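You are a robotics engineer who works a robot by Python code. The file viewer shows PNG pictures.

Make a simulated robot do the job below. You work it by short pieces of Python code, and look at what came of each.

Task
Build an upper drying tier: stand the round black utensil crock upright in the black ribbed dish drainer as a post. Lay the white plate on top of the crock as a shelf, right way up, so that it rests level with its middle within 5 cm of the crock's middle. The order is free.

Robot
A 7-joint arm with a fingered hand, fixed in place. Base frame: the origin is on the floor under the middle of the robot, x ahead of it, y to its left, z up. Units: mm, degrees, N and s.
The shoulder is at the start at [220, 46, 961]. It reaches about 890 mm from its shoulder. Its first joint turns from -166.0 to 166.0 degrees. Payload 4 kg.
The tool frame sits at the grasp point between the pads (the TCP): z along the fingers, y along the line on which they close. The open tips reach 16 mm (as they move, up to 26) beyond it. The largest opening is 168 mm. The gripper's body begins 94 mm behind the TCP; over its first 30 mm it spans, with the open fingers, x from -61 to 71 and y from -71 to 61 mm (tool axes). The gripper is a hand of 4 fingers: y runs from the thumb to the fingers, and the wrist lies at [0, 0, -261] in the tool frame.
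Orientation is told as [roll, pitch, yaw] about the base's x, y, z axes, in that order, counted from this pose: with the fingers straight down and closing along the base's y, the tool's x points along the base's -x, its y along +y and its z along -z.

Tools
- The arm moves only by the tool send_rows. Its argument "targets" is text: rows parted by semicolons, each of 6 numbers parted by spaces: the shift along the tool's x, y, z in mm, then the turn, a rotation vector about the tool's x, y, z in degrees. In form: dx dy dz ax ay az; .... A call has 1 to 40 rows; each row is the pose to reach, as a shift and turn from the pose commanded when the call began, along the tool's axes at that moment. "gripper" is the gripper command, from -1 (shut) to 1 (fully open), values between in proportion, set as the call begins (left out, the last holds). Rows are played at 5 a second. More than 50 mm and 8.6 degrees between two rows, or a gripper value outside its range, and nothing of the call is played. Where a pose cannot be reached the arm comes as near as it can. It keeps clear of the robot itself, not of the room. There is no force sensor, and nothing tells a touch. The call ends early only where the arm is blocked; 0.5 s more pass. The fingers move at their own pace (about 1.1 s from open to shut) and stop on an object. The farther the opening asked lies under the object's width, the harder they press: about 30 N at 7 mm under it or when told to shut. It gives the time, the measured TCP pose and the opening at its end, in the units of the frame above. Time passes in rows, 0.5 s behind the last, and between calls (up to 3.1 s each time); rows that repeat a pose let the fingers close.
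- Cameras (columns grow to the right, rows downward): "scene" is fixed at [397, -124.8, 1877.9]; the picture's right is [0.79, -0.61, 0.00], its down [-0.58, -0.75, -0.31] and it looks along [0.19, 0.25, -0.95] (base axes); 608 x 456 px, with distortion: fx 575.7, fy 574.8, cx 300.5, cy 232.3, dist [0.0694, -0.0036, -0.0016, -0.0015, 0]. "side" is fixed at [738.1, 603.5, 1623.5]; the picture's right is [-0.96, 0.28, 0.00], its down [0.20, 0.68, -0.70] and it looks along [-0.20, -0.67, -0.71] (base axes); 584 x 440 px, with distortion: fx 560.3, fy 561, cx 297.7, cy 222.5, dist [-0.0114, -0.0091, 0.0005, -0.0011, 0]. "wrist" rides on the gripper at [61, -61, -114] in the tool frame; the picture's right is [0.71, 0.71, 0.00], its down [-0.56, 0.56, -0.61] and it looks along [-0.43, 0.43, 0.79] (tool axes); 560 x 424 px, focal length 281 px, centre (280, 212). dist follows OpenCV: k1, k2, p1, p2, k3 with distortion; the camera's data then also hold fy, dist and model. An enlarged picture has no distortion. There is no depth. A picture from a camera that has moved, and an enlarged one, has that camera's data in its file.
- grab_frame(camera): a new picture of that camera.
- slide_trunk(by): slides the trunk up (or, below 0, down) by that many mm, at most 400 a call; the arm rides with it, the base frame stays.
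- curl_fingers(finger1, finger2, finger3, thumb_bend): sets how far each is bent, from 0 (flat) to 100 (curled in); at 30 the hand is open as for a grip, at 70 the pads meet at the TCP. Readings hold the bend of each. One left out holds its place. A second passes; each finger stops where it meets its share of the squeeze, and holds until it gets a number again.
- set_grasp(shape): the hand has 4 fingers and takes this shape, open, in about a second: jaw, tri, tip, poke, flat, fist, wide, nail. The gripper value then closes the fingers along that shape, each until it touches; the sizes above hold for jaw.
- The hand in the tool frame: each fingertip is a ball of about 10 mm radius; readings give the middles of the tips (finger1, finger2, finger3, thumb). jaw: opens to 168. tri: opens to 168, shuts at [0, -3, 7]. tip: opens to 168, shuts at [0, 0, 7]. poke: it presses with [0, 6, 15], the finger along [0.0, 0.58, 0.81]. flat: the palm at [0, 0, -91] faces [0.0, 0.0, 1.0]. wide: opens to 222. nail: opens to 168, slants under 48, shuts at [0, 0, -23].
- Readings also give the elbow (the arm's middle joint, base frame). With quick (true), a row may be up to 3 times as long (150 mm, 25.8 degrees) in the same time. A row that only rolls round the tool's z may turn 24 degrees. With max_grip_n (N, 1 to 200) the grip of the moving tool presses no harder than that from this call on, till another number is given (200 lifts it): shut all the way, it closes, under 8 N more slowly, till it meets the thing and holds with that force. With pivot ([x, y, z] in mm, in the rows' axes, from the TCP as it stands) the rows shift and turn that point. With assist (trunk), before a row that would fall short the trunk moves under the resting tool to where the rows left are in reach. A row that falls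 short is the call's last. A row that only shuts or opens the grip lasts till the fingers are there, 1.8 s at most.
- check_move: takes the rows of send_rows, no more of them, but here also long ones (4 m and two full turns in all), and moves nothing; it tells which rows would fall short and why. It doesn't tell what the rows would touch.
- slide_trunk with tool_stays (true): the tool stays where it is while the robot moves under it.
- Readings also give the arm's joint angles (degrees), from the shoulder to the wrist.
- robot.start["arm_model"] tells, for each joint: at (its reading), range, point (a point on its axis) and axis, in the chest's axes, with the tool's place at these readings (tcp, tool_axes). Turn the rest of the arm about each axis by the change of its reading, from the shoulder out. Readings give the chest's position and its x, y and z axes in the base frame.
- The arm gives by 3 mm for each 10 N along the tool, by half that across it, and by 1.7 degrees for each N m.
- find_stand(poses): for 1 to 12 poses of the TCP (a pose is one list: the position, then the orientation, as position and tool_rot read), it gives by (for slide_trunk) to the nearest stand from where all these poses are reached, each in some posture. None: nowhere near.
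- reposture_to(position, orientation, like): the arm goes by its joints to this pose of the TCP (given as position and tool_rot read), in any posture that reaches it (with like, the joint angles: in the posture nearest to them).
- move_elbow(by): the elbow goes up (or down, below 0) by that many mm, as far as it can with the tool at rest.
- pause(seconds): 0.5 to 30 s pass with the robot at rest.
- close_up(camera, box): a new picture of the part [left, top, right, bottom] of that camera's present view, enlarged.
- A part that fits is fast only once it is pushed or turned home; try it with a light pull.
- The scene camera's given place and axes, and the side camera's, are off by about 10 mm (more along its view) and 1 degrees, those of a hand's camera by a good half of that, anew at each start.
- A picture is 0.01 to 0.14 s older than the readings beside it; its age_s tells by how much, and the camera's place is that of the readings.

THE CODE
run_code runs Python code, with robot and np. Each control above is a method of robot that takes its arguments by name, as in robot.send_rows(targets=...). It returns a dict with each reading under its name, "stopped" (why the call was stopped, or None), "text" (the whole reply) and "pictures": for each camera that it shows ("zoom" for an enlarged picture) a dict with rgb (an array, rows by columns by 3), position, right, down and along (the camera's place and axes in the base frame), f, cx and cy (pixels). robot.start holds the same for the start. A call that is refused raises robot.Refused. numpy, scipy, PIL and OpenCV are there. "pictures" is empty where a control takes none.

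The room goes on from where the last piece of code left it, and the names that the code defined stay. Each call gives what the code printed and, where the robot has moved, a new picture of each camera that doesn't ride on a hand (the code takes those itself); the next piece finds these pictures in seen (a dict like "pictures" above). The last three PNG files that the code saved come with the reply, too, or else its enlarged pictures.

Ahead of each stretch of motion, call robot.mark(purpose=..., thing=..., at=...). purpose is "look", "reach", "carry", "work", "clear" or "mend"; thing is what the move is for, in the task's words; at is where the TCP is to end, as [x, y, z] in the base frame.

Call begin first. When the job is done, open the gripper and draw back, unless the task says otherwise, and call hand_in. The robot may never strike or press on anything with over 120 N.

Request:
begin()

```text
The code runs in /workdir/runs/start0.
clock: 0.0
position: [402.6, 217.4, 1179.0]
tool_rot: [0.0, 0.0, 0.1]
finger_gap: 168.1
shape: jaw
bend: [30.0, 30.0, 30.0, 30.0]
fingertips: [[92.9, 0.1, 7.4], [-0.1, 93.1, 7.3], [-92.9, -0.7, 6.7], [-0.6, -92.6, 6.9]]
joint angles: [-16.0, -27.2, -8.9, 78.4, 0.0, 110.5, -46.8]
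elbow: [214.3, 40.8, 1305.8]
trunk travel left (down, up): [-525.0, 65.0]
chest position: [-0.4, 0.8, 1040.9]
chest axes: [[1.0, -0.0004, 0.0], [0.0004, 1.0, -0.0001], [0.0, 0.0001, 1.0]]
at 0 s; pictures: scene, side
```

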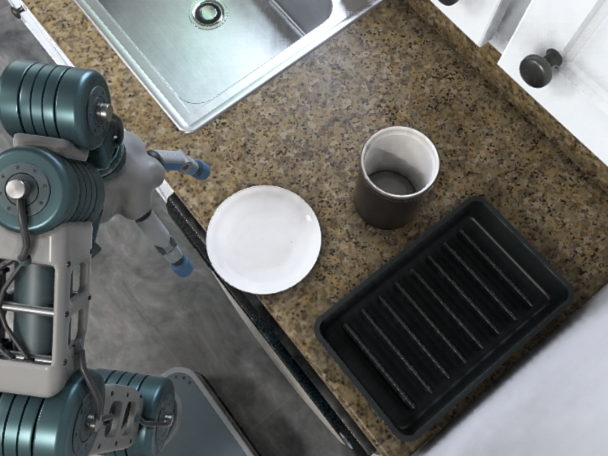

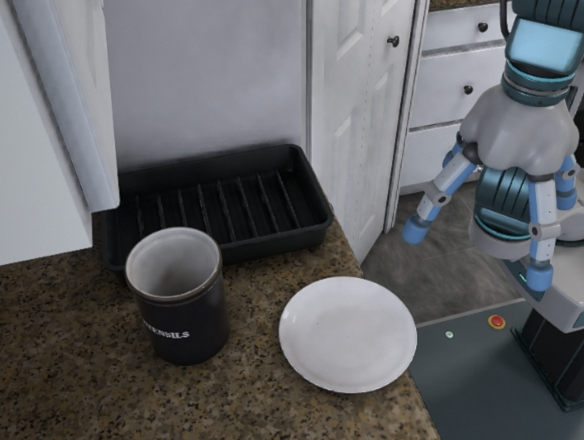

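```python
import json
from PIL import Image
print(robot.start.keys())
for k,v in robot.start.items():
    if k!='pictures': print(k, v)
for c,p in robot.start['pictures'].items():
    print(c,{k:v for k,v in p.items() if k!='rgb'})
def save(p,name,scale=1):
    im=Image.fromarray(np.asarray(p['rgb']).astype('uint8'))
    if scale!=1: im=im.resize((im.width*scale,im.height*scale),Image.LANCZOS)
    im.save(name)
w=robot.grab_frame(camera='wrist')
print({k:v for k,v in w['pictures']['wrist'].items() if k!='rgb'})
save(w['pictures']['wrist'],'w0.png',2)
save(robot.start['pictures']['scene'],'s0.png',2)
save(robot.start['pictures']['side'],'d0.png',2)
```

```text
dict_keys(['stopped', 'text', 'clock', 'position', 'tool_rot', 'finger_gap', 'shape', 'bend', 'fingertips', 'joint angles', 'elbow', 'trunk travel left (down, up)', 'chest position', 'chest axes', 'pictures', 'arm_model'])
stopped None
text clock: 0.0
position: [402.6, 217.4, 1179.0]
tool_rot: [0.0, 0.0, 0.1]
finger_gap: 168.1
shape: jaw
bend: [30.0, 30.0, 30.0, 30.0]
fingertips: [[92.9, 0.1, 7.4], [-0.1, 93.1, 7.3], [-92.9, -0.7, 6.7], [-0.6, -92.6, 6.9]]
joint angles: [-16.0, -27.2, -8.9, 78.4, 0.0, 110.5, -46.8]
elbow: [214.3, 40.8, 1305.8]
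trunk travel left (down, up): [-525.0, 65.0]
chest position: [-0.4, 0.8, 1040.9]
chest axes: [[1.0, -0.0004, 0.0], [0.0004, 1.0, -0.0001], [0.0, 0.0001, 1.0]]
clock 0.0
position [402.6, 217.4, 1179.0]
tool_rot [0.0, 0.0, 0.1]
finger_gap 168.1
shape jaw
bend [30.0, 30.0, 30.0, 30.0]
fingertips [[92.9, 0.1, 7.4], [-0.1, 93.1, 7.3], [-92.9, -0.7, 6.7], [-0.6, -92.6, 6.9]]
joint angles [-16.0, -27.2, -8.9, 78.4, 0.0, 110.5, -46.8]
elbow [214.3, 40.8, 1305.8]
trunk travel left (down, up) [-525.0, 65.0]
chest position [-0.4, 0.8, 1040.9]
chest axes [[1.0, -0.0004, 0.0], [0.0004, 1.0, -0.0001], [0.0, 0.0001, 1.0]]
arm_model {'at': [-16.03, -27.17, -8.93, 78.39, 0.0, 110.55, -46.77], 'range': [[-164.0, 164.0], [-135.0, 135.0], [-84.0, 118.0], [2.0, 147.0], [-84.0, 84.0], [-115.0, 115.0], [-172.0, 172.0]], 'point': [[60.0, -0.1, -159.7], [219.5, 45.7, -79.7], [219.5, 45.7, 0.1], [215.7, 42.1, 264.7], [350.9, 169.1, 372.6], [402.1, 217.1, 398.9], [402.1, 217.1, 328.9]], 'axis': [[0.0, 0.0001, -1.0], [0.0, 0.0001, -1.0], [-0.6845, 0.729, 0.0001], [-0.6845, 0.729, 0.0001], [0.2558, 0.2403, -0.9364], [-0.6846, 0.729, 0.0001], [0.0, 0.0001, -1.0]], 'slides': [False, False, False, False, False, False, False], 'tcp': [402.0, 217.1, 138.1], 'tool_axes': [[-1.0, 0.0005, 0.0], [0.0005, 1.0, 0.0001], [0.0, 0.0001, -1.0]]}
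scene {'position': array([ 397. , -124.8, 1877.9]), 'right': array([ 0.7918, -0.6108,  0.    ]), 'down': array([-0.5805, -0.7526, -0.3109]), 'along': array([ 0.1899,  0.2462, -0.9505]), 'f': 575.7, 'cx': 300.5, 'cy': 232.3, 'fy': 574.8, 'dist': array([ 0.0694, -0.0036, -0.0016, -0.0015,  0.    ]), 'model': 'radial', 'age_s': 0.064}
wrist {'position': array([ 341.2,  155.9, 1294. ]), 'right': array([-0.706 ,  0.7082,  0.0009]), 'down': array([0.5591, 0.5566, 0.6146]), 'along': array([ 0.4347,  0.4344, -0.7889]), 'f': 280.8, 'cx': 280.0, 'cy': 212.0, 'age_s': 0.05}
side {'position': array([ 738.1,  603.5, 1623.5]), 'right': array([-0.9605,  0.2784,  0.    ]), 'down': array([ 0.1982,  0.6837, -0.7024]), 'along': array([-0.1955, -0.6746, -0.7118]), 'f': 560.3, 'cx': 297.7, 'cy': 222.5, 'fy': 561.0, 'dist': array([-0.0114, -0.0091,  0.0005, -0.0011,  0.    ]), 'model': 'radial', 'age_s': 0.081}
{'position': array([ 341.2,  155.9, 1294. ]), 'right': array([-0.706 ,  0.7082,  0.0009]), 'down': array([0.5591, 0.5566, 0.6146]), 'along': array([ 0.4347,  0.4344, -0.7889]), 'f': 280.8, 'cx': 280.0, 'cy': 212.0, 'age_s': 0.05}
at 0 s; pictures: w0.png, s0.png, d0.png
```

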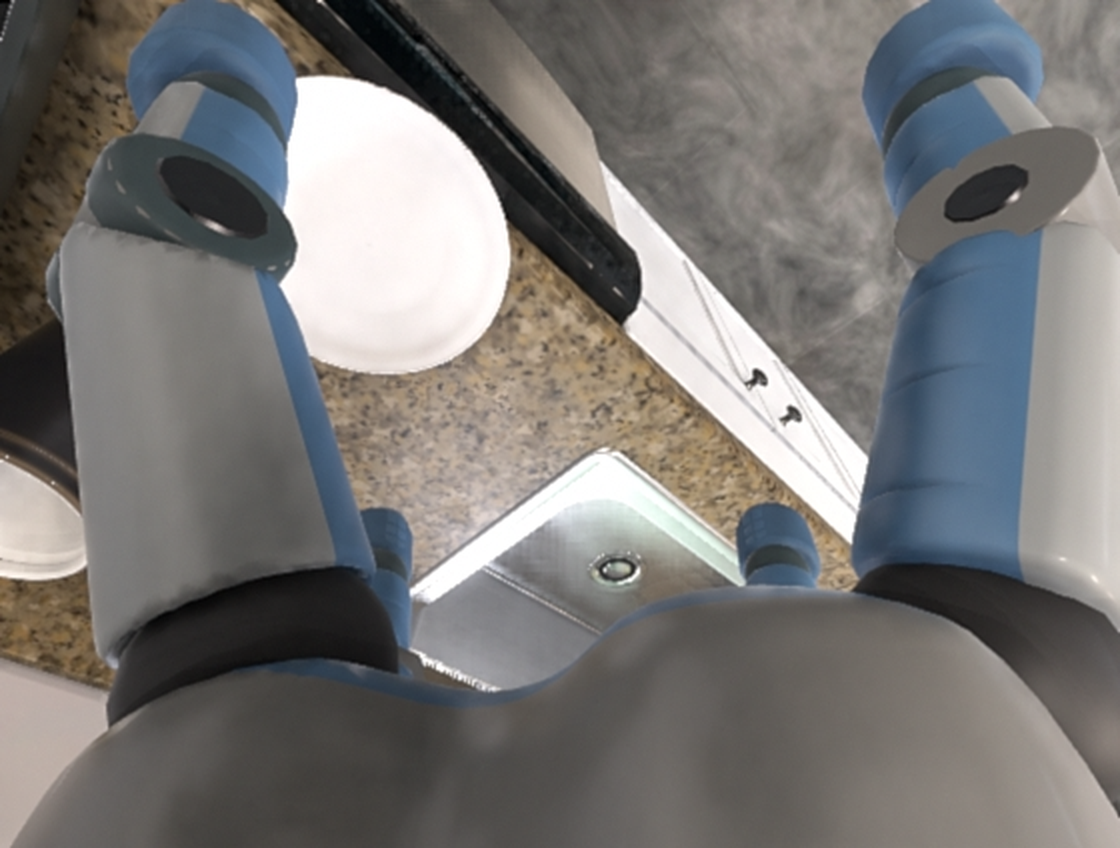

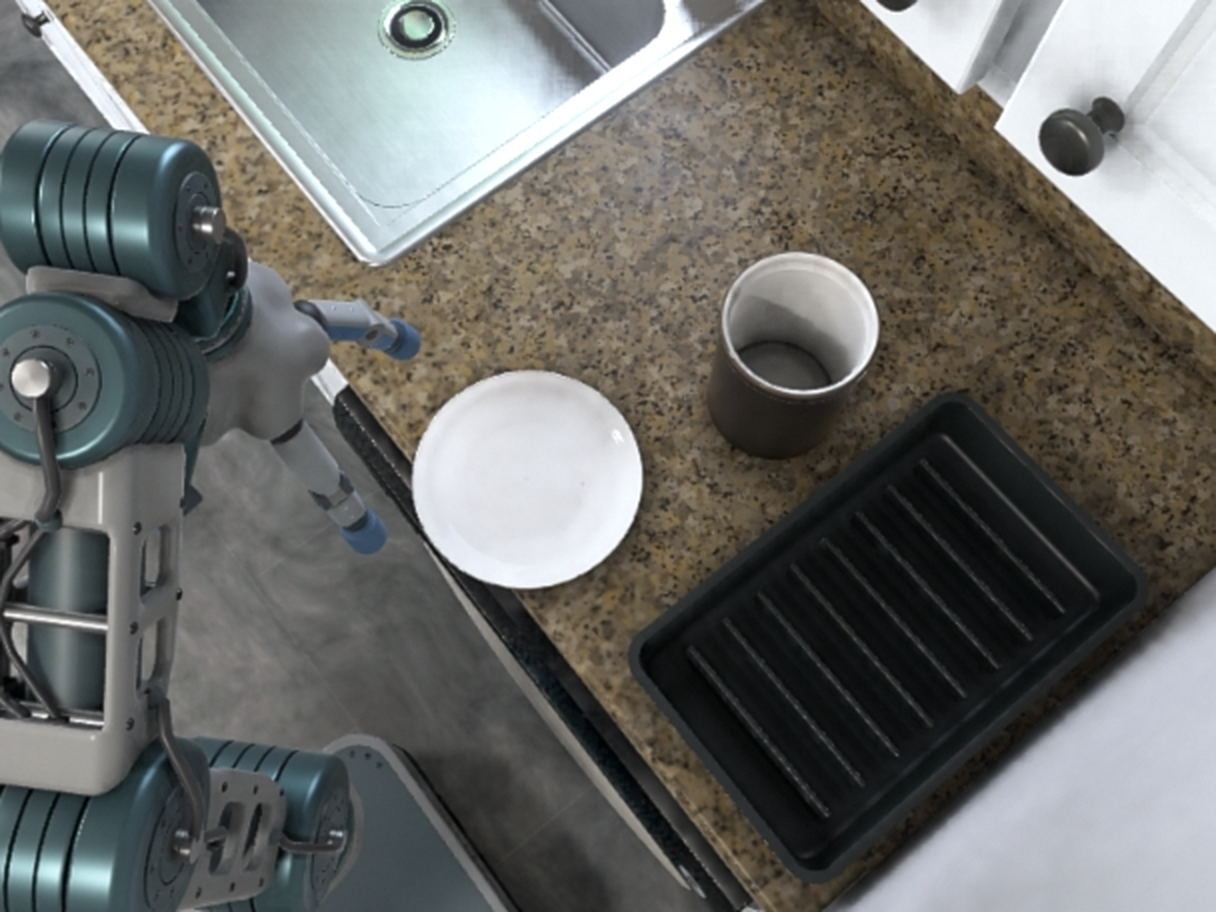

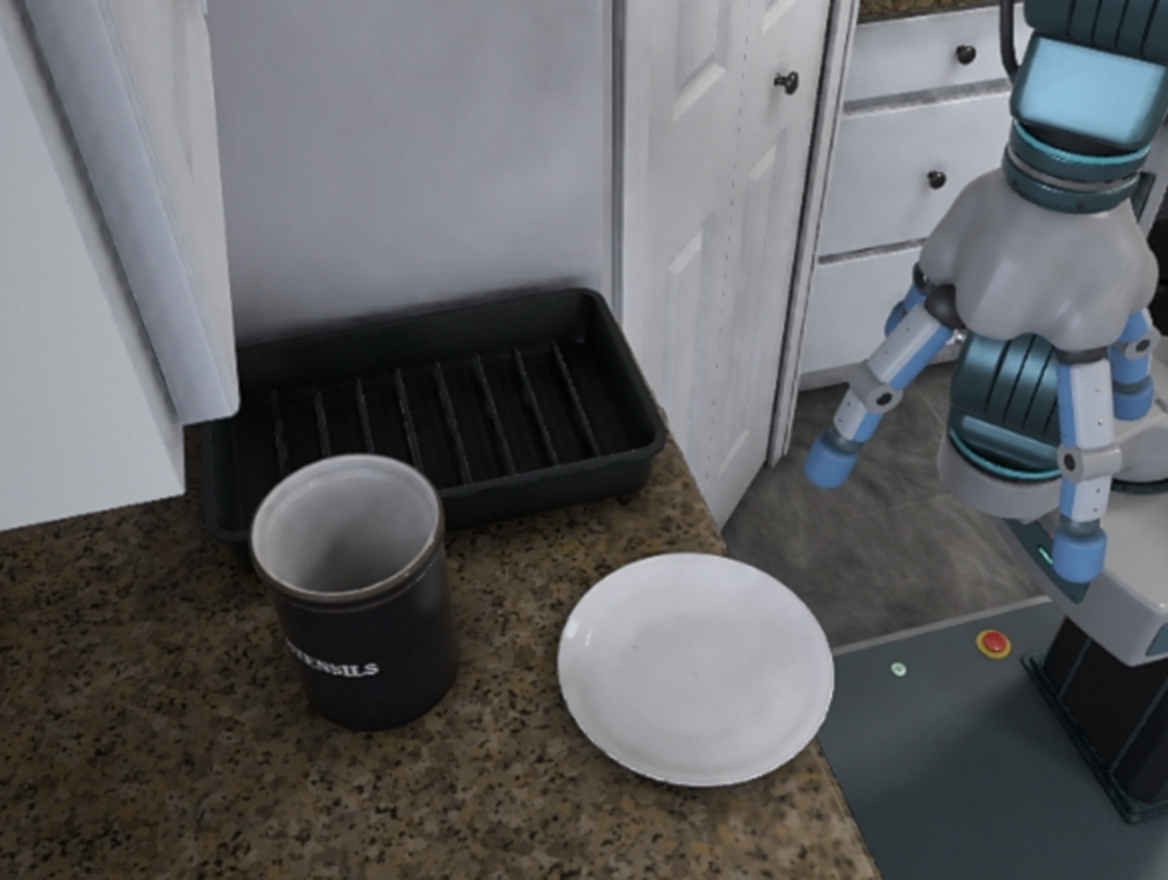

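```python
Z={}
def zoom(cam,box,name,gain=1.0,gamma=1.0):
    r=robot.close_up(camera=cam,box=box)
    p=r['pictures']['zoom']
    Z[name]=p
    a=np.asarray(p['rgb']).astype(float)/255
    a=np.clip(a*gain,0,1)**gamma
    Image.fromarray((a*255).astype('uint8')).save(name+'.png')
    print(name,p['rgb'].shape,{k:v for k,v in p.items() if k!='rgb'})
    return p
zoom('scene',[190,170,340,310],'sp')
zoom('side',[265,260,435,405],'dp')
zoom('side',[105,210,255,375],'dc',gamma=0.7)
```

```text
sp (454, 608, 3) {'position': array([ 397. , -124.8, 1877.9]), 'right': array([ 0.7918, -0.6108,  0.    ]), 'down': array([-0.5805, -0.7526, -0.3109]), 'along': array([ 0.1899,  0.2462, -0.9505]), 'f': 1867.5, 'cx': 418.5, 'cy': 202.1, 'age_s': 0.064}
dp (443, 584, 3) {'position': array([ 738.1,  603.5, 1623.5]), 'right': array([-0.9605,  0.2784,  0.    ]), 'down': array([ 0.1982,  0.6837, -0.7024]), 'along': array([-0.1955, -0.6746, -0.7118]), 'f': 1707.8, 'cx': 131.8, 'cy': -114.2, 'age_s': 0.081}
dc (443, 584, 3) {'position': array([ 738.1,  603.5, 1623.5]), 'right': array([-0.9605,  0.2784,  0.    ]), 'down': array([ 0.1982,  0.6837, -0.7024]), 'along': array([-0.1955, -0.6746, -0.7118]), 'f': 1503.9, 'cx': 608.0, 'cy': 33.4, 'age_s': 0.081}
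at 0 s; pictures: sp.png, dp.png, dc.png
```

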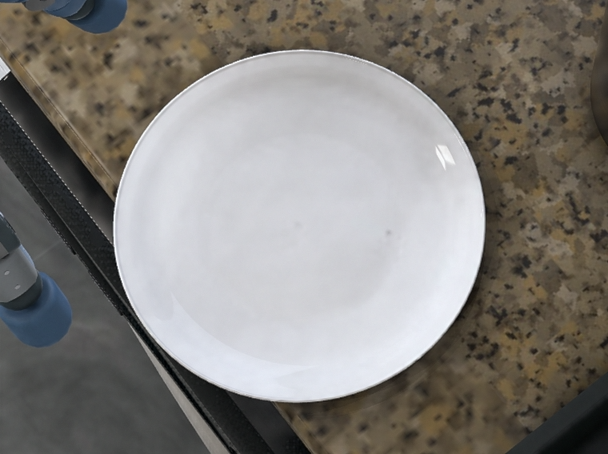

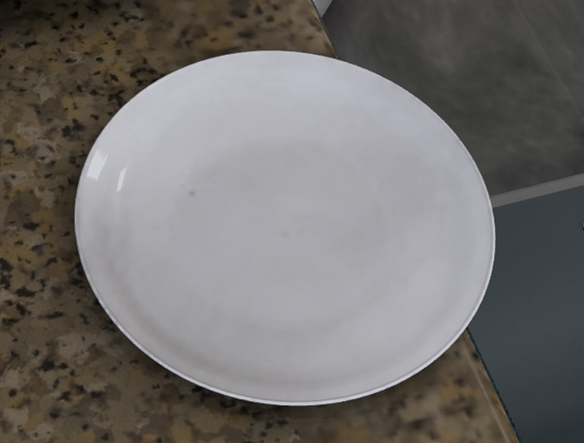

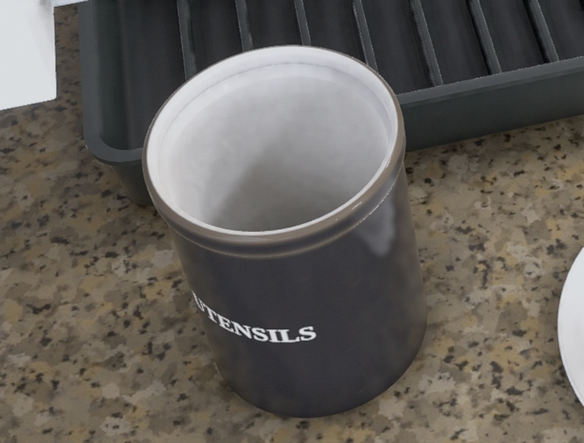

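```python
zoom('scene',[335,115,455,240],'sc',gamma=0.7)
zoom('scene',[300,180,590,450],'sd',gamma=0.55)
zoom('side',[90,130,350,290],'dd',gamma=0.55)
```

```text
sc (454, 608, 3) {'position': array([ 397. , -124.8, 1877.9]), 'right': array([ 0.7918, -0.6108,  0.    ]), 'down': array([-0.5805, -0.7526, -0.3109]), 'along': array([ 0.1899,  0.2462, -0.9505]), 'f': 2096.4, 'cx': -39.0, 'cy': 426.0, 'age_s': 0.064}
sd (454, 608, 3) {'position': array([ 397. , -124.8, 1877.9]), 'right': array([ 0.7918, -0.6108,  0.    ]), 'down': array([-0.5805, -0.7526, -0.3109]), 'along': array([ 0.1899,  0.2462, -0.9505]), 'f': 973.7, 'cx': 87.8, 'cy': 88.5, 'age_s': 0.064}
dd (443, 584, 3) {'position': array([ 738.1,  603.5, 1623.5]), 'right': array([-0.9605,  0.2784,  0.    ]), 'down': array([ 0.1982,  0.6837, -0.7024]), 'along': array([-0.1955, -0.6746, -0.7118]), 'f': 1256.9, 'cx': 466.4, 'cy': 249.5, 'age_s': 0.081}
at 0 s; pictures: sc.png, sd.png, dd.png
```

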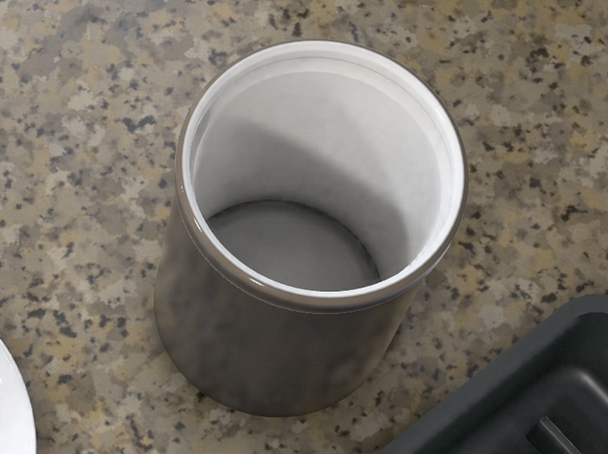

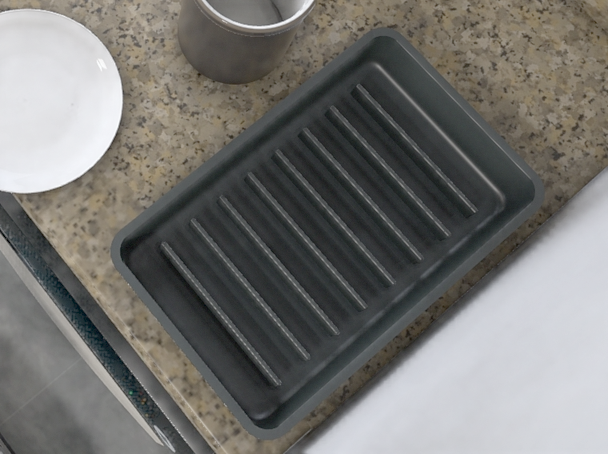

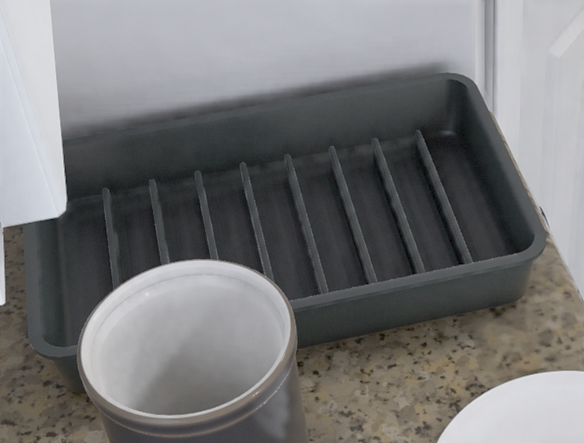

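```python
import cv2
from scipy.optimize import least_squares
from scipy.spatial.transform import Rotation as Rot
def ray(p,u,v):
    if 'dist' in p:
        K=np.array([[p['f'],0,p['cx']],[0,p.get('fy',p['f']),p['cy']],[0,0,1]])
        x,y=cv2.undistortPoints(np.array([[[u,v]]],float),K,np.array(p['dist'])).ravel()
    else:
        x=(u-p['cx'])/p['f']; y=(v-p['cy'])/p['f']
    d=np.array(p['along'])+x*np.array(p['right'])+y*np.array(p['down'])
    return np.array(p['position'],float),d/np.linalg.norm(d)
def onz(p,u,v,z):
    o,d=ray(p,u,v); return o+d*(z-o[2])/d[2]
def proj(p,P):
    P=np.atleast_2d(P)-np.array(p['position'])
    c=np.stack([P@np.array(p['right']),P@np.array(p['down']),P@np.array(p['along'])],1)
    if 'dist' in p:
        K=np.array([[p['f'],0,p['cx']],[0,p.get('fy',p['f']),p['cy']],[0,0,1]])
        return cv2.projectPoints(c,np.zeros(3),np.zeros(3),K,np.array(p['dist']))[0].reshape(-1,2)
    return np.stack([p['cx']+p['f']*c[:,0]/c[:,2],p['cy']+p['f']*c[:,1]/c[:,2]],1)
def tri(*obs):
    A=np.zeros((3,3));b=np.zeros(3);R=[]
    for p,u,v in obs:
        o,d=ray(p,u,v);M=np.eye(3)-np.outer(d,d);A+=M;b+=M@o;R.append((o,M))
    X=np.linalg.solve(A,b)
    return X,[round(float(np.linalg.norm(M@(X-o))),1) for o,M in R]
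def white_contour(p,seed,th=150):
    a=np.asarray(p['rgb']).astype('uint8')
    m=(a.min(2)>th).astype('uint8')
    m=cv2.morphologyEx(m,cv2.MORPH_OPEN,np.ones((5,5)))
    n,l=cv2.connectedComponents(m)
    mm=(l==l[seed[1],seed[0]]).astype('uint8')
    c=max(cv2.findContours(mm,cv2.RETR_EXTERNAL,cv2.CHAIN_APPROX_NONE)[0],key=len)[:,0,:]
    return c.astype(float)
c1=white_contour(Z['sp'],(300,220),130); c2=white_contour(Z['dp'],(290,220),105)
def circ_at(p,c,z):
    P=np.array([onz(p,u,v,z) for u,v in c[::max(1,len(c)//150)]])
    r=least_squares(lambda q:np.hypot(P[:,0]-q[0],P[:,1]-q[1])-q[2],[P[:,0].mean(),P[:,1].mean(),80],loss='soft_l1')
    return r.x.round(1),np.round(np.std(r.fun),2)
for z in [880,900,910,920,930,940,950,960]:
    print(z,circ_at(Z['sp'],c1,z),circ_at(Z['dp'],c2,z))
print('plate dots',tri((Z['sp'],388,233),(Z['dp'],192,193)),tri((Z['sp'],298,225),(Z['dp'],285,233)))
# crock rim outer edges
k1=np.array([(176,175),(183,125),(215,80),(260,50),(310,39),(370,50),(420,80),(455,125),(468,175),(463,215)],float)
k1w=np.array([(183,170),(193,115),(225,73),(310,42),(390,61),(445,113),(463,175),(450,228),(400,280),(327,297),(260,279),(205,228)],float)
k2w=np.array([(147,157),(165,105),(220,63),(295,46),(360,62),(397,120),(385,165),(330,215),(255,236),(195,222),(160,193)],float)
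for z in [1040,1060,1070,1080,1090,1100]:
    print(z,circ_at(Z['sc'],k1w,z),circ_at(Z['dc'],k2w,z))
# ribs
s_near=[(164,245),(194,222),(222,198),(250,175),(278,152),(305,130),(333,107),(359,87)]
s_far=[(279,384),(308,359),(337,334),(365,308),(393,285),(421,261),(448,236),(475,213)]
d_far=[(418,131),(376,139),(332,147),(288,155),(243,164),(198,172),(152,181),(106,190)]
for a,b in zip(s_far,d_far): print(tri((Z['sd'],*a),(Z['dd'],*b)))
print('corners',tri((Z['sd'],262,437),(Z['dd'],466,76)),tri((Z['sd'],112,250),(Z['dd'],545,250)),tri((Z['sd'],384,28),(Z['dd'],35,349)))
```

```text
880 (array([536.8, 166.3, 103.6]), np.float64(0.3)) (array([524.7, 147.4, 107.1]), np.float64(0.24))
900 (array([534. , 160.4, 101.5]), np.float64(0.3)) (array([530.5, 159.6, 104.3]), np.float64(0.23))
910 (array([532.6, 157.5, 100.5]), np.float64(0.29)) (array([533.3, 165.8, 102.8]), np.float64(0.23))
920 (array([531.2, 154.6,  99.5]), np.float64(0.29)) (array([536.2, 171.9, 101.4]), np.float64(0.22))
930 (array([529.8, 151.7,  98.4]), np.float64(0.29)) (array([539.1, 178. ,  99.9]), np.float64(0.22))
940 (array([528.4, 148.8,  97.4]), np.float64(0.29)) (array([541.9, 184.2,  98.5]), np.float64(0.22))
950 (array([527. , 145.9,  96.3]), np.float64(0.28)) (array([544.8, 190.3,  97.1]), np.float64(0.21))
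960 (array([525.6, 142.9,  95.3]), np.float64(0.28)) (array([547.7, 196.4,  95.6]), np.float64(0.21))
plate dots (array([569.24449731, 127.94483462, 888.59344613]), [1.1, 1.1]) (array([531.94480772, 162.87487855, 887.43601315]), [1.9, 1.9])
1040 (array([763.1,  90.1,  61.2]), np.float64(0.31)) (array([762.3,  72.7,  63. ]), np.float64(0.56))
1060 (array([754.4,  85. ,  59.7]), np.float64(0.3)) (array([761.5,  90.9,  60.9]), np.float64(0.55))
1070 (array([750. ,  82.4,  59. ]), np.float64(0.3)) (array([761.1, 100. ,  59.8]), np.float64(0.54))
1080 (array([745.6,  79.9,  58.3]), np.float64(0.3)) (array([760.7, 109.1,  58.7]), np.float64(0.53))
1090 (array([741.3,  77.3,  57.5]), np.float64(0.29)) (array([760.2, 118.2,  57.6]), np.float64(0.52))
1100 (array([736.9,  74.7,  56.8]), np.float64(0.29)) (array([759.8, 127.3,  56.6]), np.float64(0.51))
(array([ 548.35474523, -216.89160322,  919.22047522]), [4.2, 4.2])
(array([ 585.47023016, -216.76723569,  919.00290294]), [3.8, 3.8])
(array([ 623.47699719, -216.74982137,  918.90139176]), [3.1, 3.1])
(array([ 661.3399064 , -215.20296148,  920.22105377]), [2.6, 2.6])
(array([ 699.09488522, -216.14797045,  918.29648334]), [1.9, 1.9])
(array([ 736.80904962, -215.9554102 ,  918.75954532]), [1.7, 1.7])
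(array([ 774.88593469, -214.41671353,  919.48700567]), [1.4, 1.4])
(array([ 812.53253561, -214.37121882,  918.98966201]), [1.3, 1.3])
corners (array([ 499.94223192, -238.01661657,  953.1673366 ]), [5.3, 5.3]) (array([498.5415489 , -24.21309796, 945.25615734]), [4.3, 4.3]) (array([865.03708086, -19.25599627, 953.23554095]), [4.1, 4.1])
at 0 s; pictures: none, as the robot has not moved
```

```python
zoom('scene',[120,130,240,290],'sh')
zoom('side',[390,110,584,310],'dh')
zoom('scene',[410,0,608,150],'scab')
def toolR(rpy):
    R0=np.array([[-1,0,0],[0,1,0],[0,0,-1.]])
    return Rot.from_euler('xyz',rpy,degrees=True).as_matrix()@R0
st=robot.start
R=toolR(st['tool_rot']); tips=np.array(st['position'])+np.array(st['fingertips'])@R.T
print(tips)
print(proj(Z['sh'],tips),proj(Z['dh'],tips),proj(w['pictures']['wrist'],tips)*2)
```

```text
sh (454, 608, 3) {'position': array([ 397. , -124.8, 1877.9]), 'right': array([ 0.7918, -0.6108,  0.    ]), 'down': array([-0.5805, -0.7526, -0.3109]), 'along': array([ 0.1899,  0.2462, -0.9505]), 'f': 1637.6, 'cx': 644.1, 'cy': 290.1, 'age_s': 0.064}
dh (443, 584, 3) {'position': array([ 738.1,  603.5, 1623.5]), 'right': array([-0.9605,  0.2784,  0.    ]), 'down': array([ 0.1982,  0.6837, -0.7024]), 'along': array([-0.1955, -0.6746, -0.7118]), 'f': 1235.5, 'cx': -80.5, 'cy': 249.2, 'age_s': 0.081}
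scab (454, 608, 3) {'position': array([ 397. , -124.8, 1877.9]), 'right': array([ 0.7918, -0.6108,  0.    ]), 'down': array([-0.5805, -0.7526, -0.3109]), 'along': array([ 0.1899,  0.2462, -0.9505]), 'f': 1759.8, 'cx': -322.9, 'cy': 700.7, 'age_s': 0.064}
[[ 309.69996696  217.33785884 1171.6       ]
 [ 402.53750978  310.50003273 1171.7       ]
 [ 495.50108024  216.86214207 1172.3       ]
 [ 403.36161649  124.80118823 1172.1       ]]
[[ 27.83024085 318.4056315 ]
 [ 94.71467455  56.34301417]
 [367.40199485  89.09051111]
 [314.98437495 352.36581863]] [[483.46565837 190.73230567]
 [428.05653708 355.90619324]
 [165.60411684 258.02426729]
 [247.22395528 115.90017134]] [[896.47309218 123.39301613]
 [754.98691199 557.32501206]
 [364.84814578 558.51339635]
 [221.95219856 129.70697292]]
at 0 s; pictures: sh.png, dh.png, scab.png
```

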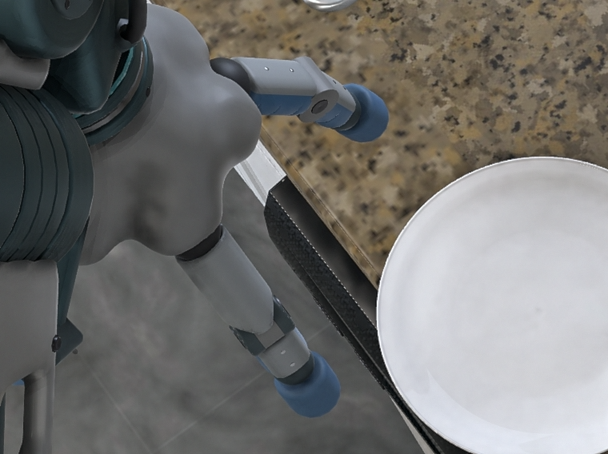

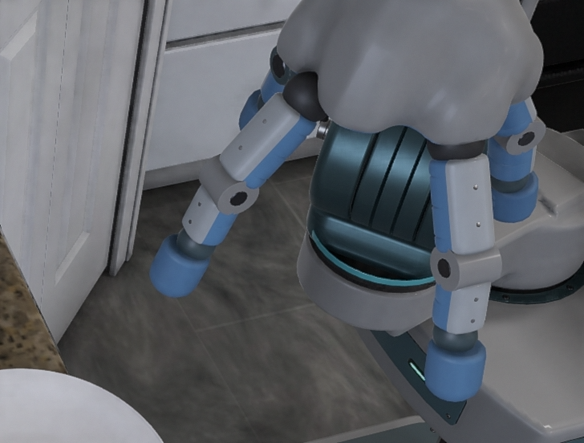

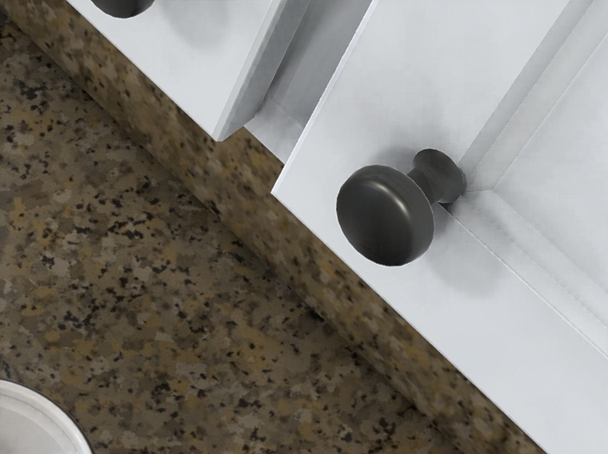

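```python
S0=robot.start['pictures']['scene'];D0=robot.start['pictures']['side'];W0=w['pictures']['wrist']
zs=robot.close_up(camera='scene',box=[170,20,470,245])['pictures']['zoom']
zd=robot.close_up(camera='side',box=[100,220,440,440])['pictures']['zoom']
zw=robot.close_up(camera='wrist',box=[140,20,420,290])['pictures']['zoom']
def rect(p,z,x0=400,x1=1000,y0=-300,y1=450,s=1.0):
    xs=np.arange(x0,x1,s);ys=np.arange(y0,y1,s)
    X,Y=np.meshgrid(xs,ys)
    uv=proj(p,np.stack([X.ravel(),Y.ravel(),np.full(X.size,float(z))],1)).astype('float32')
    return cv2.remap(np.asarray(p['rgb']).astype('uint8'),uv[:,0].reshape(X.shape),uv[:,1].reshape(X.shape),cv2.INTER_CUBIC)
rs,rd,rw=[rect(p,885) for p in (zs,zd,zw)]
Image.fromarray(np.hstack([rs,rd,rw])[::-1]).save('rect.png')
def g(a):
    a=cv2.cvtColor(a,cv2.COLOR_RGB2GRAY).astype('float32')
    return cv2.GaussianBlur(a,(0,0),1.2)-cv2.GaussianBlur(a,(0,0),8)
def match(ra,rb,pa,pb,z=885,x0=400,y0=-300,h=18,sr=35,th=0.7):
    A,B=g(ra),g(rb);out=[]
    for y in range(h+sr,A.shape[0]-h-sr,24):
        for x in range(h+sr,A.shape[1]-h-sr,24):
            t=ra[y-h:y+h+1,x-h:x+h+1].astype(float)
            if (t.sum(2)==0).any(): continue
            if ((t[...,0]-t[...,2])>5).mean()<0.8: continue
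            r=cv2.matchTemplate(B[y-h-sr:y+h+sr+1,x-h-sr:x+h+sr+1],A[y-h:y+h+1,x-h:x+h+1],cv2.TM_CCOEFF_NORMED)
            _,mx,_,l=cv2.minMaxLoc(r)
            if mx>th and 0<l[0]<2*sr and 0<l[1]<2*sr:
                i,j=l
                dx=0.5*(r[j,i-1]-r[j,i+1])/(r[j,i-1]-2*r[j,i]+r[j,i+1]);dy=0.5*(r[j-1,i]-r[j+1,i])/(r[j-1,i]-2*r[j,i]+r[j+1,i])
                Pa=np.array([x0+x,y0+y,z]);Pb=Pa+[i-sr+dx,j-sr+dy,0]
                out.append((proj(pa,Pa)[0],proj(pb,Pb)[0],Pa,Pb-Pa,mx))
    return out
m_sd=match(rs,rd,zs,zd);m_sw=match(rs,rw,zs,zw,th=0.65)
print(len(m_sd),len(m_sw))
for m in m_sd[::6]:print(m[2],m[3].round(1),round(m[4],2))
print()
for m in m_sw:print(m[2],m[3].round(1),round(m[4],2))
```

```text
67 73
[861  17 885] [ 1.4 -4.5  0. ] 0.94
[645 113 885] [-0.4  1.3  0. ] 0.9
[669 161 885] [1.9 1.4 0. ] 0.94
[717 185 885] [3.5 1.1 0. ] 0.97
[741 209 885] [4.7 1.1 0. ] 0.98
[717 233 885] [4.8 1.8 0. ] 0.98
[933 233 885] [22.  -2.1  0. ] 0.93
[741 257 885] [6.  1.6 0. ] 0.73
[621 281 885] [3.8 5.  0. ] 0.96
[501 305 885] [1.2 8.1 0. ] 0.97
[789 329 885] [-30.   14.9   0. ] 0.9
[669 377 885] [ 28.7 -17.    0. ] 0.82

[717  41 885] [7.9 3.9 0. ] 1.0
[765  41 885] [-33.1   6.    0. ] 1.0
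[789  41 885] [-25.  19.   0.] 0.9
[741  89 885] [ 11. -32.   0.] 1.0
[645 113 885] [-3.9 11.9  0. ] 0.7
[933 113 885] [12.8 27.   0. ] 0.94
[861 137 885] [ -1.2 -32.    0. ] 1.0
[933 137 885] [-25.3 -12.    0. ] 1.0
[909 161 885] [ 16. -29.   0.] 0.94
[933 161 885] [ 23.8 -13.5   0. ] 1.0
[933 185 885] [ 31.8 -33.7   0. ] 1.0
[645 209 885] [25.9 -5.1  0. ] 0.71
[669 209 885] [15.2 -0.3  0. ] 0.73
[669 233 885] [15.6  0.3  0. ] 0.95
[693 233 885] [16.1  0.2  0. ] 0.81
[621 257 885] [15.8  3.   0. ] 0.71
[645 257 885] [14.9  1.5  0. ] 0.95
[669 257 885] [15.8  1.   0. ] 0.98
[693 257 885] [16.2  0.8  0. ] 0.96
[717 257 885] [16.8  0.7  0. ] 0.84
[477 281 885] [9.2 4.5 0. ] 0.82
[501 281 885] [12.6  0.6  0. ] 0.76
[525 281 885] [13.4  0.7  0. ] 0.91
[549 281 885] [12.   1.7  0. ] 0.95
[573 281 885] [12.7  2.7  0. ] 0.97
[597 281 885] [13.7  2.8  0. ] 0.97
[621 281 885] [14.3  2.4  0. ] 0.95
[645 281 885] [15.  2.  0.] 0.98
[669 281 885] [15.7  1.7  0. ] 0.97
[693 281 885] [16.4  1.3  0. ] 0.96
[717 281 885] [17.1  1.1  0. ] 0.95
[741 281 885] [17.9  1.   0. ] 0.79
[477 305 885] [9.8 5.1 0. ] 0.85
[501 305 885] [10.8  4.7  0. ] 0.97
[525 305 885] [11.3  4.6  0. ] 0.94
[549 305 885] [12.2  4.2  0. ] 0.97
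[573 305 885] [13.   3.8  0. ] 0.97
[597 305 885] [13.8  3.3  0. ] 0.97
[621 305 885] [14.3  3.   0. ] 0.97
[645 305 885] [15.1  2.6  0. ] 0.96
[669 305 885] [15.9  2.4  0. ] 0.95
[693 305 885] [16.6  1.9  0. ] 0.96
[717 305 885] [17.4  1.7  0. ] 0.95
[741 305 885] [18.   1.6  0. ] 0.89
[477 329 885] [10.3  5.7  0. ] 0.81
[549 329 885] [12.1  4.5  0. ] 0.81
[573 329 885] [13.2  4.2  0. ] 0.94
[597 329 885] [13.7  4.   0. ] 0.95
[621 329 885] [14.4  3.8  0. ] 0.94
[645 329 885] [15.3  3.5  0. ] 0.94
[669 329 885] [16.   3.1  0. ] 0.96
[693 329 885] [16.7  2.9  0. ] 0.95
[717 329 885] [17.4  2.3  0. ] 0.94
[741 329 885] [18.1  2.   0. ] 0.67
[549 353 885] [13.   5.6  0. ] 0.73
[573 353 885] [13.4  5.1  0. ] 0.95
[597 353 885] [13.9  4.7  0. ] 0.95
[621 353 885] [14.4  4.2  0. ] 0.92
[645 353 885] [15.3  4.   0. ] 0.93
[669 353 885] [16.3  3.7  0. ] 0.93
[693 353 885] [16.8  3.4  0. ] 0.95
[717 353 885] [17.7  3.3  0. ] 0.94
[741 353 885] [18.2  3.   0. ] 0.69
[549 377 885] [12.8  5.9  0. ] 0.98
[573 377 885] [13.5  5.7  0. ] 0.93
[597 377 885] [14.   5.5  0. ] 0.91
[621 377 885] [14.6  5.2  0. ] 0.89
[645 377 885] [15.6  4.7  0. ] 0.88
[669 377 885] [16.3  4.3  0. ] 0.93
[693 377 885] [16.8  4.   0. ] 0.92
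[717 377 885] [17.6  3.9  0. ] 0.9
[741 377 885] [18.   3.5  0. ] 0.89
[933 377 885] [29.5 27.   0. ] 0.83
at 0 s; pictures: rect.png
```

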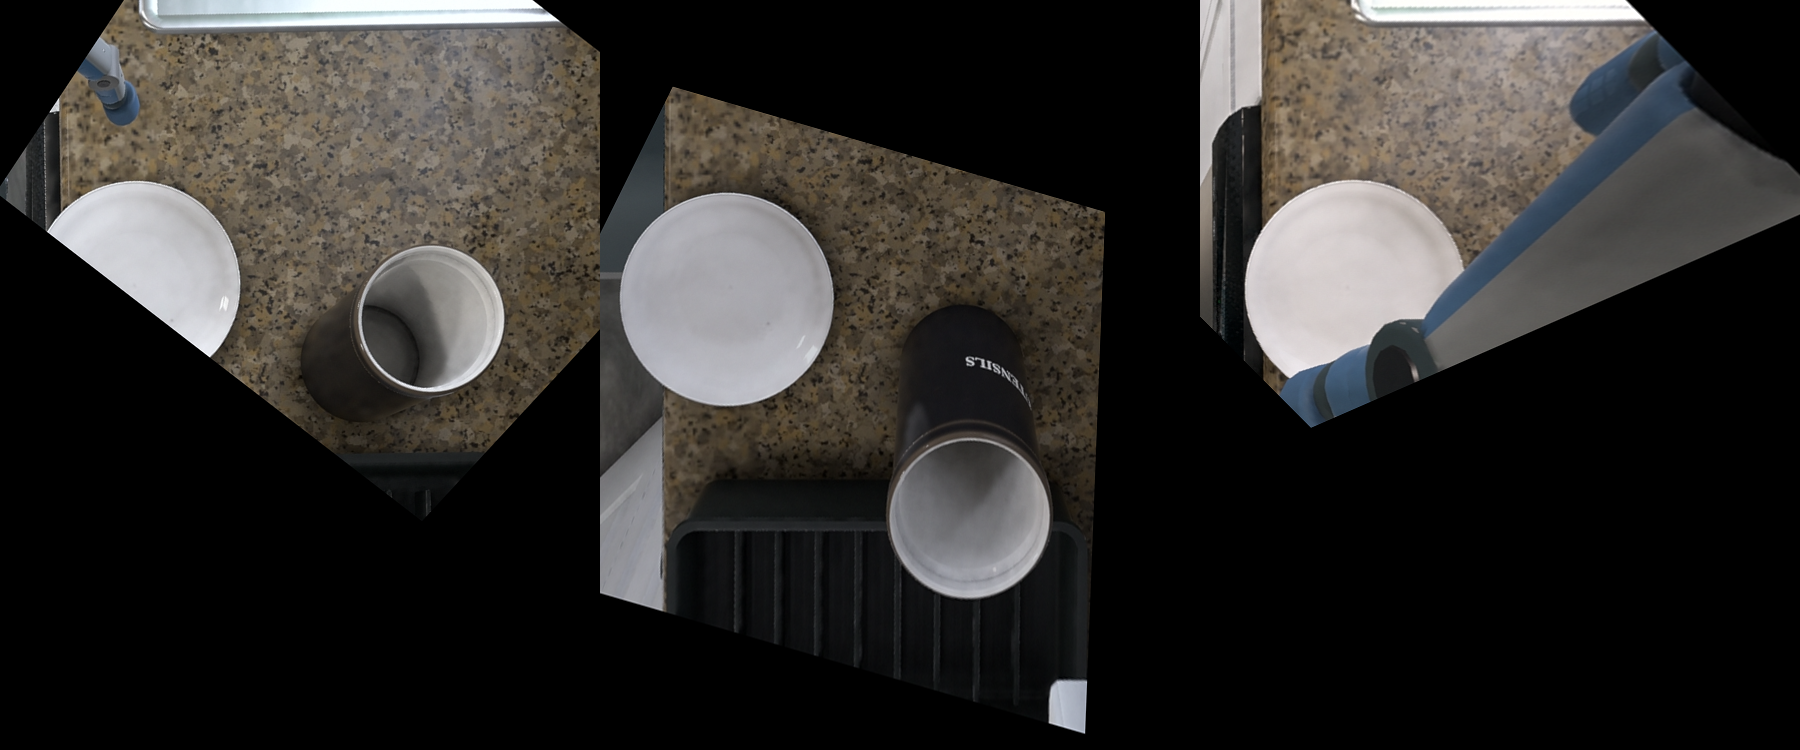

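```python
def corr(p,q,wrist=False):
    # q: 3 shift, 3 rotvec(deg) in the camera's own axes
    A=np.stack([p['right'],p['down'],p['along']],1).astype(float)
    U,_,Vt=np.linalg.svd(A);A=U@Vt
    A2=A@Rot.from_rotvec(np.radians(q[3:6])).as_matrix()
    o=dict(p);o['position']=np.array(p['position'])+A@q[:3];o['right'],o['down'],o['along']=A2.T
    return o
def good(ms):
    P=np.array([np.r_[m[2][:2],1] for m in ms]);D=np.array([m[3][:2] for m in ms])
    H,inl=cv2.findHomography(P[:,:2].astype('float32'),(P[:,:2]+D).astype('float32'),cv2.RANSAC,0.9)
    return [m for m,i in zip(ms,inl.ravel()) if i]
g_sd=good(m_sd);g_sw=good(m_sw);print(len(g_sd),len(g_sw))
wf=robot.close_up(camera='wrist',box=[0,0,560,424])['pictures']['zoom']
tipobs=[('s',Z['sh'],2,(364,112)),('s',Z['sh'],3,(308,385)),('d',Z['dh'],0,(514,197)),('d',Z['dh'],1,(456,371)),('d',Z['dh'],2,(180,265))]
pairs=[((Z['sp'],388,233),(Z['dp'],192,193)),((Z['sp'],298,225),(Z['dp'],285,233))]+[((Z['sd'],*a),(Z['dd'],*b)) for a,b in zip(s_far,d_far)]
def res(x):
    qs,qd,qw,zc=x[:6],x[6:12],x[12:18],x[18]
    r=[qs[:3]/[7,7,12],qs[3:]/0.7,qd[:3]/[7,7,12],qd[3:]/0.7,qw[:3]/4,qw[3:]/0.4]
    a,b,c=corr(zs,qs),corr(zd,qd),corr(zw,qw)
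    for m in g_sd: r.append((onz(a,*m[0],zc)-onz(b,*m[1],zc))[:2]/0.7)
    for m in g_sw: r.append((onz(a,*m[0],zc)-onz(c,*m[1],zc))[:2]/0.7)
    for cam,p,i,uv in tipobs:
        dirv=np.r_[(tips[i]-st['position'])[:2]/93*0.3,-0.95]
        r.append((proj(corr(p,qs if cam=='s' else qd),tips[i]+x[19]*dirv)[0]-uv)/4)
    r.append([x[19]/5])
    for (pa,ua,va),(pb,ub,vb) in pairs:
        o1,d1=ray(corr(pa,qs),ua,va);o2,d2=ray(corr(pb,qd),ub,vb);n=np.cross(d1,d2);r.append([(o2-o1)@n/np.linalg.norm(n)/1.5])
    return np.concatenate(r)
sol=least_squares(res,np.r_[np.zeros(18),885,0],loss='soft_l1')
print(sol.x.round(2),sol.cost)
print('sd',np.sqrt(np.diag(np.linalg.inv(sol.jac.T@sol.jac))).round(2))
qs,qd,qw,zc=sol.x[:6],sol.x[6:12],sol.x[12:18],sol.x[18]
print(res(sol.x)[-21:].round(1))
CS=lambda p:corr(p,qs);CD=lambda p:corr(p,qd);CW=lambda p:corr(p,qw)
for dz in [10,15,20,25,30]:
    z=zc+dz;print(round(z),circ_at(CS(Z['sp']),c1,z),circ_at(CD(Z['dp']),c2,z))
for dz in [160,165,170,175,180]:
    z=zc+dz;print(round(z),circ_at(CS(Z['sc']),k1w,z),circ_at(CD(Z['dc']),k2w,z))
for a,b in pairs: print(tri((CS(a[0]),*a[1:]),(CD(b[0]),*b[1:])))
```

```text
44 56
[ 1.2500e+00 -9.1100e+00  1.1600e+00  4.0000e-02  1.8000e-01  7.1000e-01
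  4.5300e+00  2.5000e-01  1.7580e+01  1.6000e-01 -8.5000e-01 -1.6000e-01
 -4.1100e+00  5.2000e-01  7.1500e+00 -3.5000e-01  1.6000e-01  1.9000e-01
  8.9766e+02  3.2300e+00] 10.300642467133382
sd [3.95 4.3  8.14 0.27 0.21 0.32 4.75 3.65 6.62 0.21 0.33 0.27 1.88 2.71
 2.74 0.19 0.27 0.28 6.76 3.87]
[-1.1  0.6  0.4 -0.8 -0.4  0.1 -0.3 -0.2  0.   0.4  0.6 -0.1  0.5  0.2
  0.3  0.   0.  -0.5 -0.2  0.   0.3]
908 (array([543.2, 164.5, 101. ]), np.float64(0.29)) (array([539.2, 155.2, 101.5]), np.float64(0.3))
913 (array([542.4, 163. , 100.4]), np.float64(0.29)) (array([540.5, 158.3, 100.8]), np.float64(0.3))
918 (array([541.7, 161.5,  99.9]), np.float64(0.29)) (array([541.9, 161.4, 100. ]), np.float64(0.3))
923 (array([541. , 160.1,  99.4]), np.float64(0.29)) (array([543.3, 164.5,  99.3]), np.float64(0.29))
928 (array([540.3, 158.6,  98.9]), np.float64(0.28)) (array([544.6, 167.6,  98.6]), np.float64(0.29))
1058 (array([765.3,  88.7,  60. ]), np.float64(0.31)) (array([763.9,  84.9,  60.2]), np.float64(0.48))
1063 (array([763.1,  87.4,  59.7]), np.float64(0.31)) (array([763.6,  89.5,  59.7]), np.float64(0.47))
1068 (array([760.9,  86.2,  59.3]), np.float64(0.31)) (array([763.3,  94.1,  59.1]), np.float64(0.47))
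1073 (array([758.7,  84.9,  58.9]), np.float64(0.3)) (array([763. ,  98.7,  58.6]), np.float64(0.46))
1078 (array([756.5,  83.7,  58.6]), np.float64(0.3)) (array([762.7, 103.3,  58. ]), np.float64(0.46))
(array([577.61088282, 129.4475937 , 903.27959585]), [0.1, 0.1])
(array([541.36808671, 163.83271686, 903.41471065]), [0.4, 0.4])
(array([ 556.61049318, -212.66030928,  924.73419111]), [0.1, 0.1])
(array([ 593.2103209 , -212.80636737,  924.3413976 ]), [0.3, 0.3])
(array([ 630.71189762, -213.06623429,  924.07349585]), [0.0, 0.0])
(array([ 668.09652587, -211.82204149,  925.20635591]), [0.0, 0.0])
(array([ 705.40818285, -213.07603893,  923.12412974]), [0.4, 0.4])
(array([ 742.71504625, -213.23423796,  923.35758794]), [0.2, 0.2])
(array([ 780.41181527, -212.06451095,  923.86051522]), [0.0, 0.0])
(array([ 817.73222358, -212.40830508,  923.11369605]), [0.2, 0.2])
at 0 s; pictures: 015_zoom.png
```

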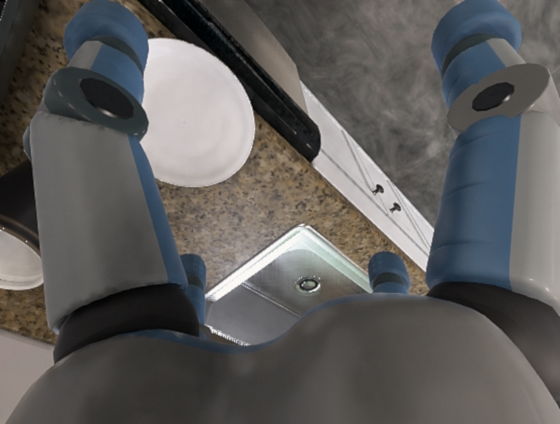

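```python
s0,d0=CS(S0),CD(D0)
print('wall line',[onz(CS(Z['sd']),*uv,zc).round(0) for uv in [(290,452),(420,335),(600,172)]])
print('counter edge',[onz(CS(Z['sd']),*uv,zc).round(0) for uv in [(14,196),(110,320),(215,452)]],[onz(CS(Z['sp']),*uv,zc).round(0) for uv in [(0,52),(112,200),(273,403),(310,452)]])
print('backsplash',[onz(CS(Z['scab']),*uv,zc).round(0) for uv in [(30,40),(220,215),(400,400)]])
print('drainer corners',tri((CS(Z['sd']),262,437),(CD(Z['dd']),466,76)),tri((CS(Z['sd']),112,250),(CD(Z['dd']),545,250)),tri((CS(Z['sd']),384,28),(CD(Z['dd']),35,349)))
for zz in (958,):
    print([onz(CS(Z['sd']),*uv,zz).round(0) for uv in [(250,133),(180,348),(460,108),(410,325)]])
print('rib near',[onz(CS(Z['sd']),*uv,924).round(0) for uv in s_near])
print('rib far',[onz(CS(Z['sd']),*uv,924).round(0) for uv in s_far])
zoom('side',[0,0,200,280],'dcab',gamma=1.3)
# cabinet corner candidates
for uv in [(273,194),(217,141),(385,215)]:
    print(uv,[onz(CS(Z['scab']),*uv,zz).round(0) for zz in (1300,1350,1400,1450)])
for uv in [(237/2,413/2),(184/2,492/2),(184/2,424/2),(0,265)]:
    print(uv,[onz(d0,*uv,zz).round(0) for zz in (1300,1350,1400,1450)])
```

```text
wall line [array([ 528., -268.,  898.]), array([ 700., -267.,  898.]), array([ 961., -265.,  898.])]
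counter edge [array([472.,  91., 898.]), array([471., -67., 898.]), array([ 473., -224.,  898.])] [array([472., 353., 898.]), array([471., 241., 898.]), array([472.,  94., 898.]), array([471.,  61., 898.])]
backsplash [array([1077.,  353.,  898.]), array([1082.,  175.,  898.]), array([1077.,   10.,  898.])]
drainer corners (array([ 508.75347854, -233.56434025,  957.55553186]), [0.6, 0.6]) (array([508.07092186, -20.27026175, 954.59742063]), [1.2, 1.2]) (array([868.38546472, -18.02651707, 960.07780526]), [2.5, 2.5])
[array([687., -16., 958.]), array([ 501., -130.,  958.]), array([ 867., -126.,  958.]), array([ 681., -246.,  958.])]
rib near [array([556., -45., 924.]), array([594., -46., 924.]), array([631., -45., 924.]), array([668., -45., 924.]), array([706., -45., 924.]), array([743., -45., 924.]), array([782., -44., 924.]), array([818., -45., 924.])]
rib far [array([ 557., -213.,  924.]), array([ 594., -213.,  924.]), array([ 631., -213.,  924.]), array([ 668., -212.,  924.]), array([ 705., -213.,  924.]), array([ 742., -213.,  924.]), array([ 780., -212.,  924.]), array([ 818., -212.,  924.])]
dcab (443, 584, 3) {'position': array([ 738.1,  603.5, 1623.5]), 'right': array([-0.9605,  0.2784,  0.    ]), 'down': array([ 0.1982,  0.6837, -0.7024]), 'along': array([-0.1955, -0.6746, -0.7118]), 'f': 882.0, 'cx': 474.2, 'cy': 352.1, 'age_s': 0.081}
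(273, 194) [array([ 827.,   49., 1300.]), array([ 790.,   35., 1350.]), array([ 754.,   20., 1400.]), array([ 717.,    6., 1450.])]
(217, 141) [array([ 826.,   80., 1300.]), array([ 790.,   63., 1350.]), array([ 753.,   46., 1400.]), array([ 717.,   28., 1450.])]
(385, 215) [array([ 853.,   16., 1300.]), array([ 815.,    4., 1350.]), array([ 776.,   -7., 1400.]), array([ 737.,  -19., 1450.])]
(118.5, 206.5) [array([ 785.,  238., 1300.]), array([ 776.,  295., 1350.]), array([ 768.,  352., 1400.]), array([ 759.,  409., 1450.])]
(92.0, 246.0) [array([ 807.,  276., 1300.]), array([ 794.,  327., 1350.]), array([ 782.,  378., 1400.]), array([ 770.,  429., 1450.])]
(92.0, 212.0) [array([ 806.,  238., 1300.]), array([ 794.,  295., 1350.]), array([ 782.,  353., 1400.]), array([ 769.,  410., 1450.])]
(0, 265) [array([ 872.,  277., 1300.]), array([ 849.,  328., 1350.]), array([ 827.,  379., 1400.]), array([ 804.,  430., 1450.])]
at 0 s; pictures: dcab.png
```

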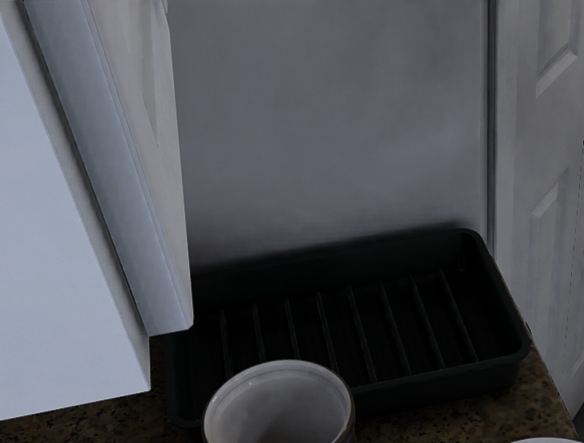

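```python
zf=robot.close_up(camera='side',box=[392,130,512,255])['pictures']['zoom']
zf2=robot.close_up(camera='scene',box=[120,190,220,285])['pictures']['zoom']
zwr=robot.close_up(camera='scene',box=[0,40,200,260])['pictures']['zoom']
def plane_view(p,O,ex,ey,xr,yr,s=5):
    xs=np.arange(xr[0],xr[1],1/s);ys=np.arange(yr[0],yr[1],1/s);X,Y=np.meshgrid(xs,ys)
    P=np.array(O)+X.reshape(-1,1)*np.array(ex)+Y.reshape(-1,1)*np.array(ey)
    uv=proj(p,P).astype('float32')
    im=cv2.remap(np.asarray(p['rgb']).astype('uint8'),uv[:,0].reshape(X.shape),uv[:,1].reshape(X.shape),cv2.INTER_CUBIC)
    for x in range(int(np.ceil(xr[0]/20))*20,int(xr[1]),20):
        u=int((x-xr[0])*s);cv2.line(im,(u,0),(u,im.shape[0]),(255,255,0),1);cv2.putText(im,str(x),(u+2,12),0,0.4,(255,0,0))
    for y in range(int(np.ceil(yr[0]/20))*20,int(yr[1]),20):
        v=int((y-yr[0])*s);cv2.line(im,(0,v),(im.shape[1],v),(255,255,0),1);cv2.putText(im,str(y),(2,v-2),0,0.4,(255,0,0))
    return im
O=np.array(st['position'])
a=plane_view(CD(zf),O,[1,0,0],[0,0,-1],(20,130),(-120,40),4)
b=plane_view(CW(W0),O,[-1,0,0],[0,0,-1],(20,130),(-120,40),4)
c=plane_view(CW(W0),O,[1,0,0],[0,0,-1],(20,130),(-120,40),4)
Image.fromarray(np.hstack([a,b,c])).save('prof.png')
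Image.fromarray(np.hstack([zf['rgb'][:440],zf2['rgb'][:440]])).resize((1788,660),Image.LANCZOS).save('fing.png')
im=np.ascontiguousarray(zwr['rgb']).copy()
cp=np.array(st['chest position']);am=st['arm_model']
for j,r_,ls in [(5,35,(-50,0,50)),(4,35,(-60,0,40))]:
    c0=cp+am['point'][j];ax=np.array(am['axis'][j]);e1=np.cross(ax,[1,0,0]);e1/=np.linalg.norm(e1);e2=np.cross(ax,e1)
    for l in ls:
        P=c0+l*ax+r_*(np.outer(np.cos(np.linspace(0,6.28,50)),e1)+np.outer(np.sin(np.linspace(0,6.28,50)),e2))
        cv2.polylines(im,[proj(CS(zwr),P).astype('int32')],False,(255,0,0) if j==5 else (255,255,0))
Image.fromarray(im).resize((1216,908)).save('wr.png')
```

```text
at 0 s; pictures: prof.png, fing.png, wr.png
```

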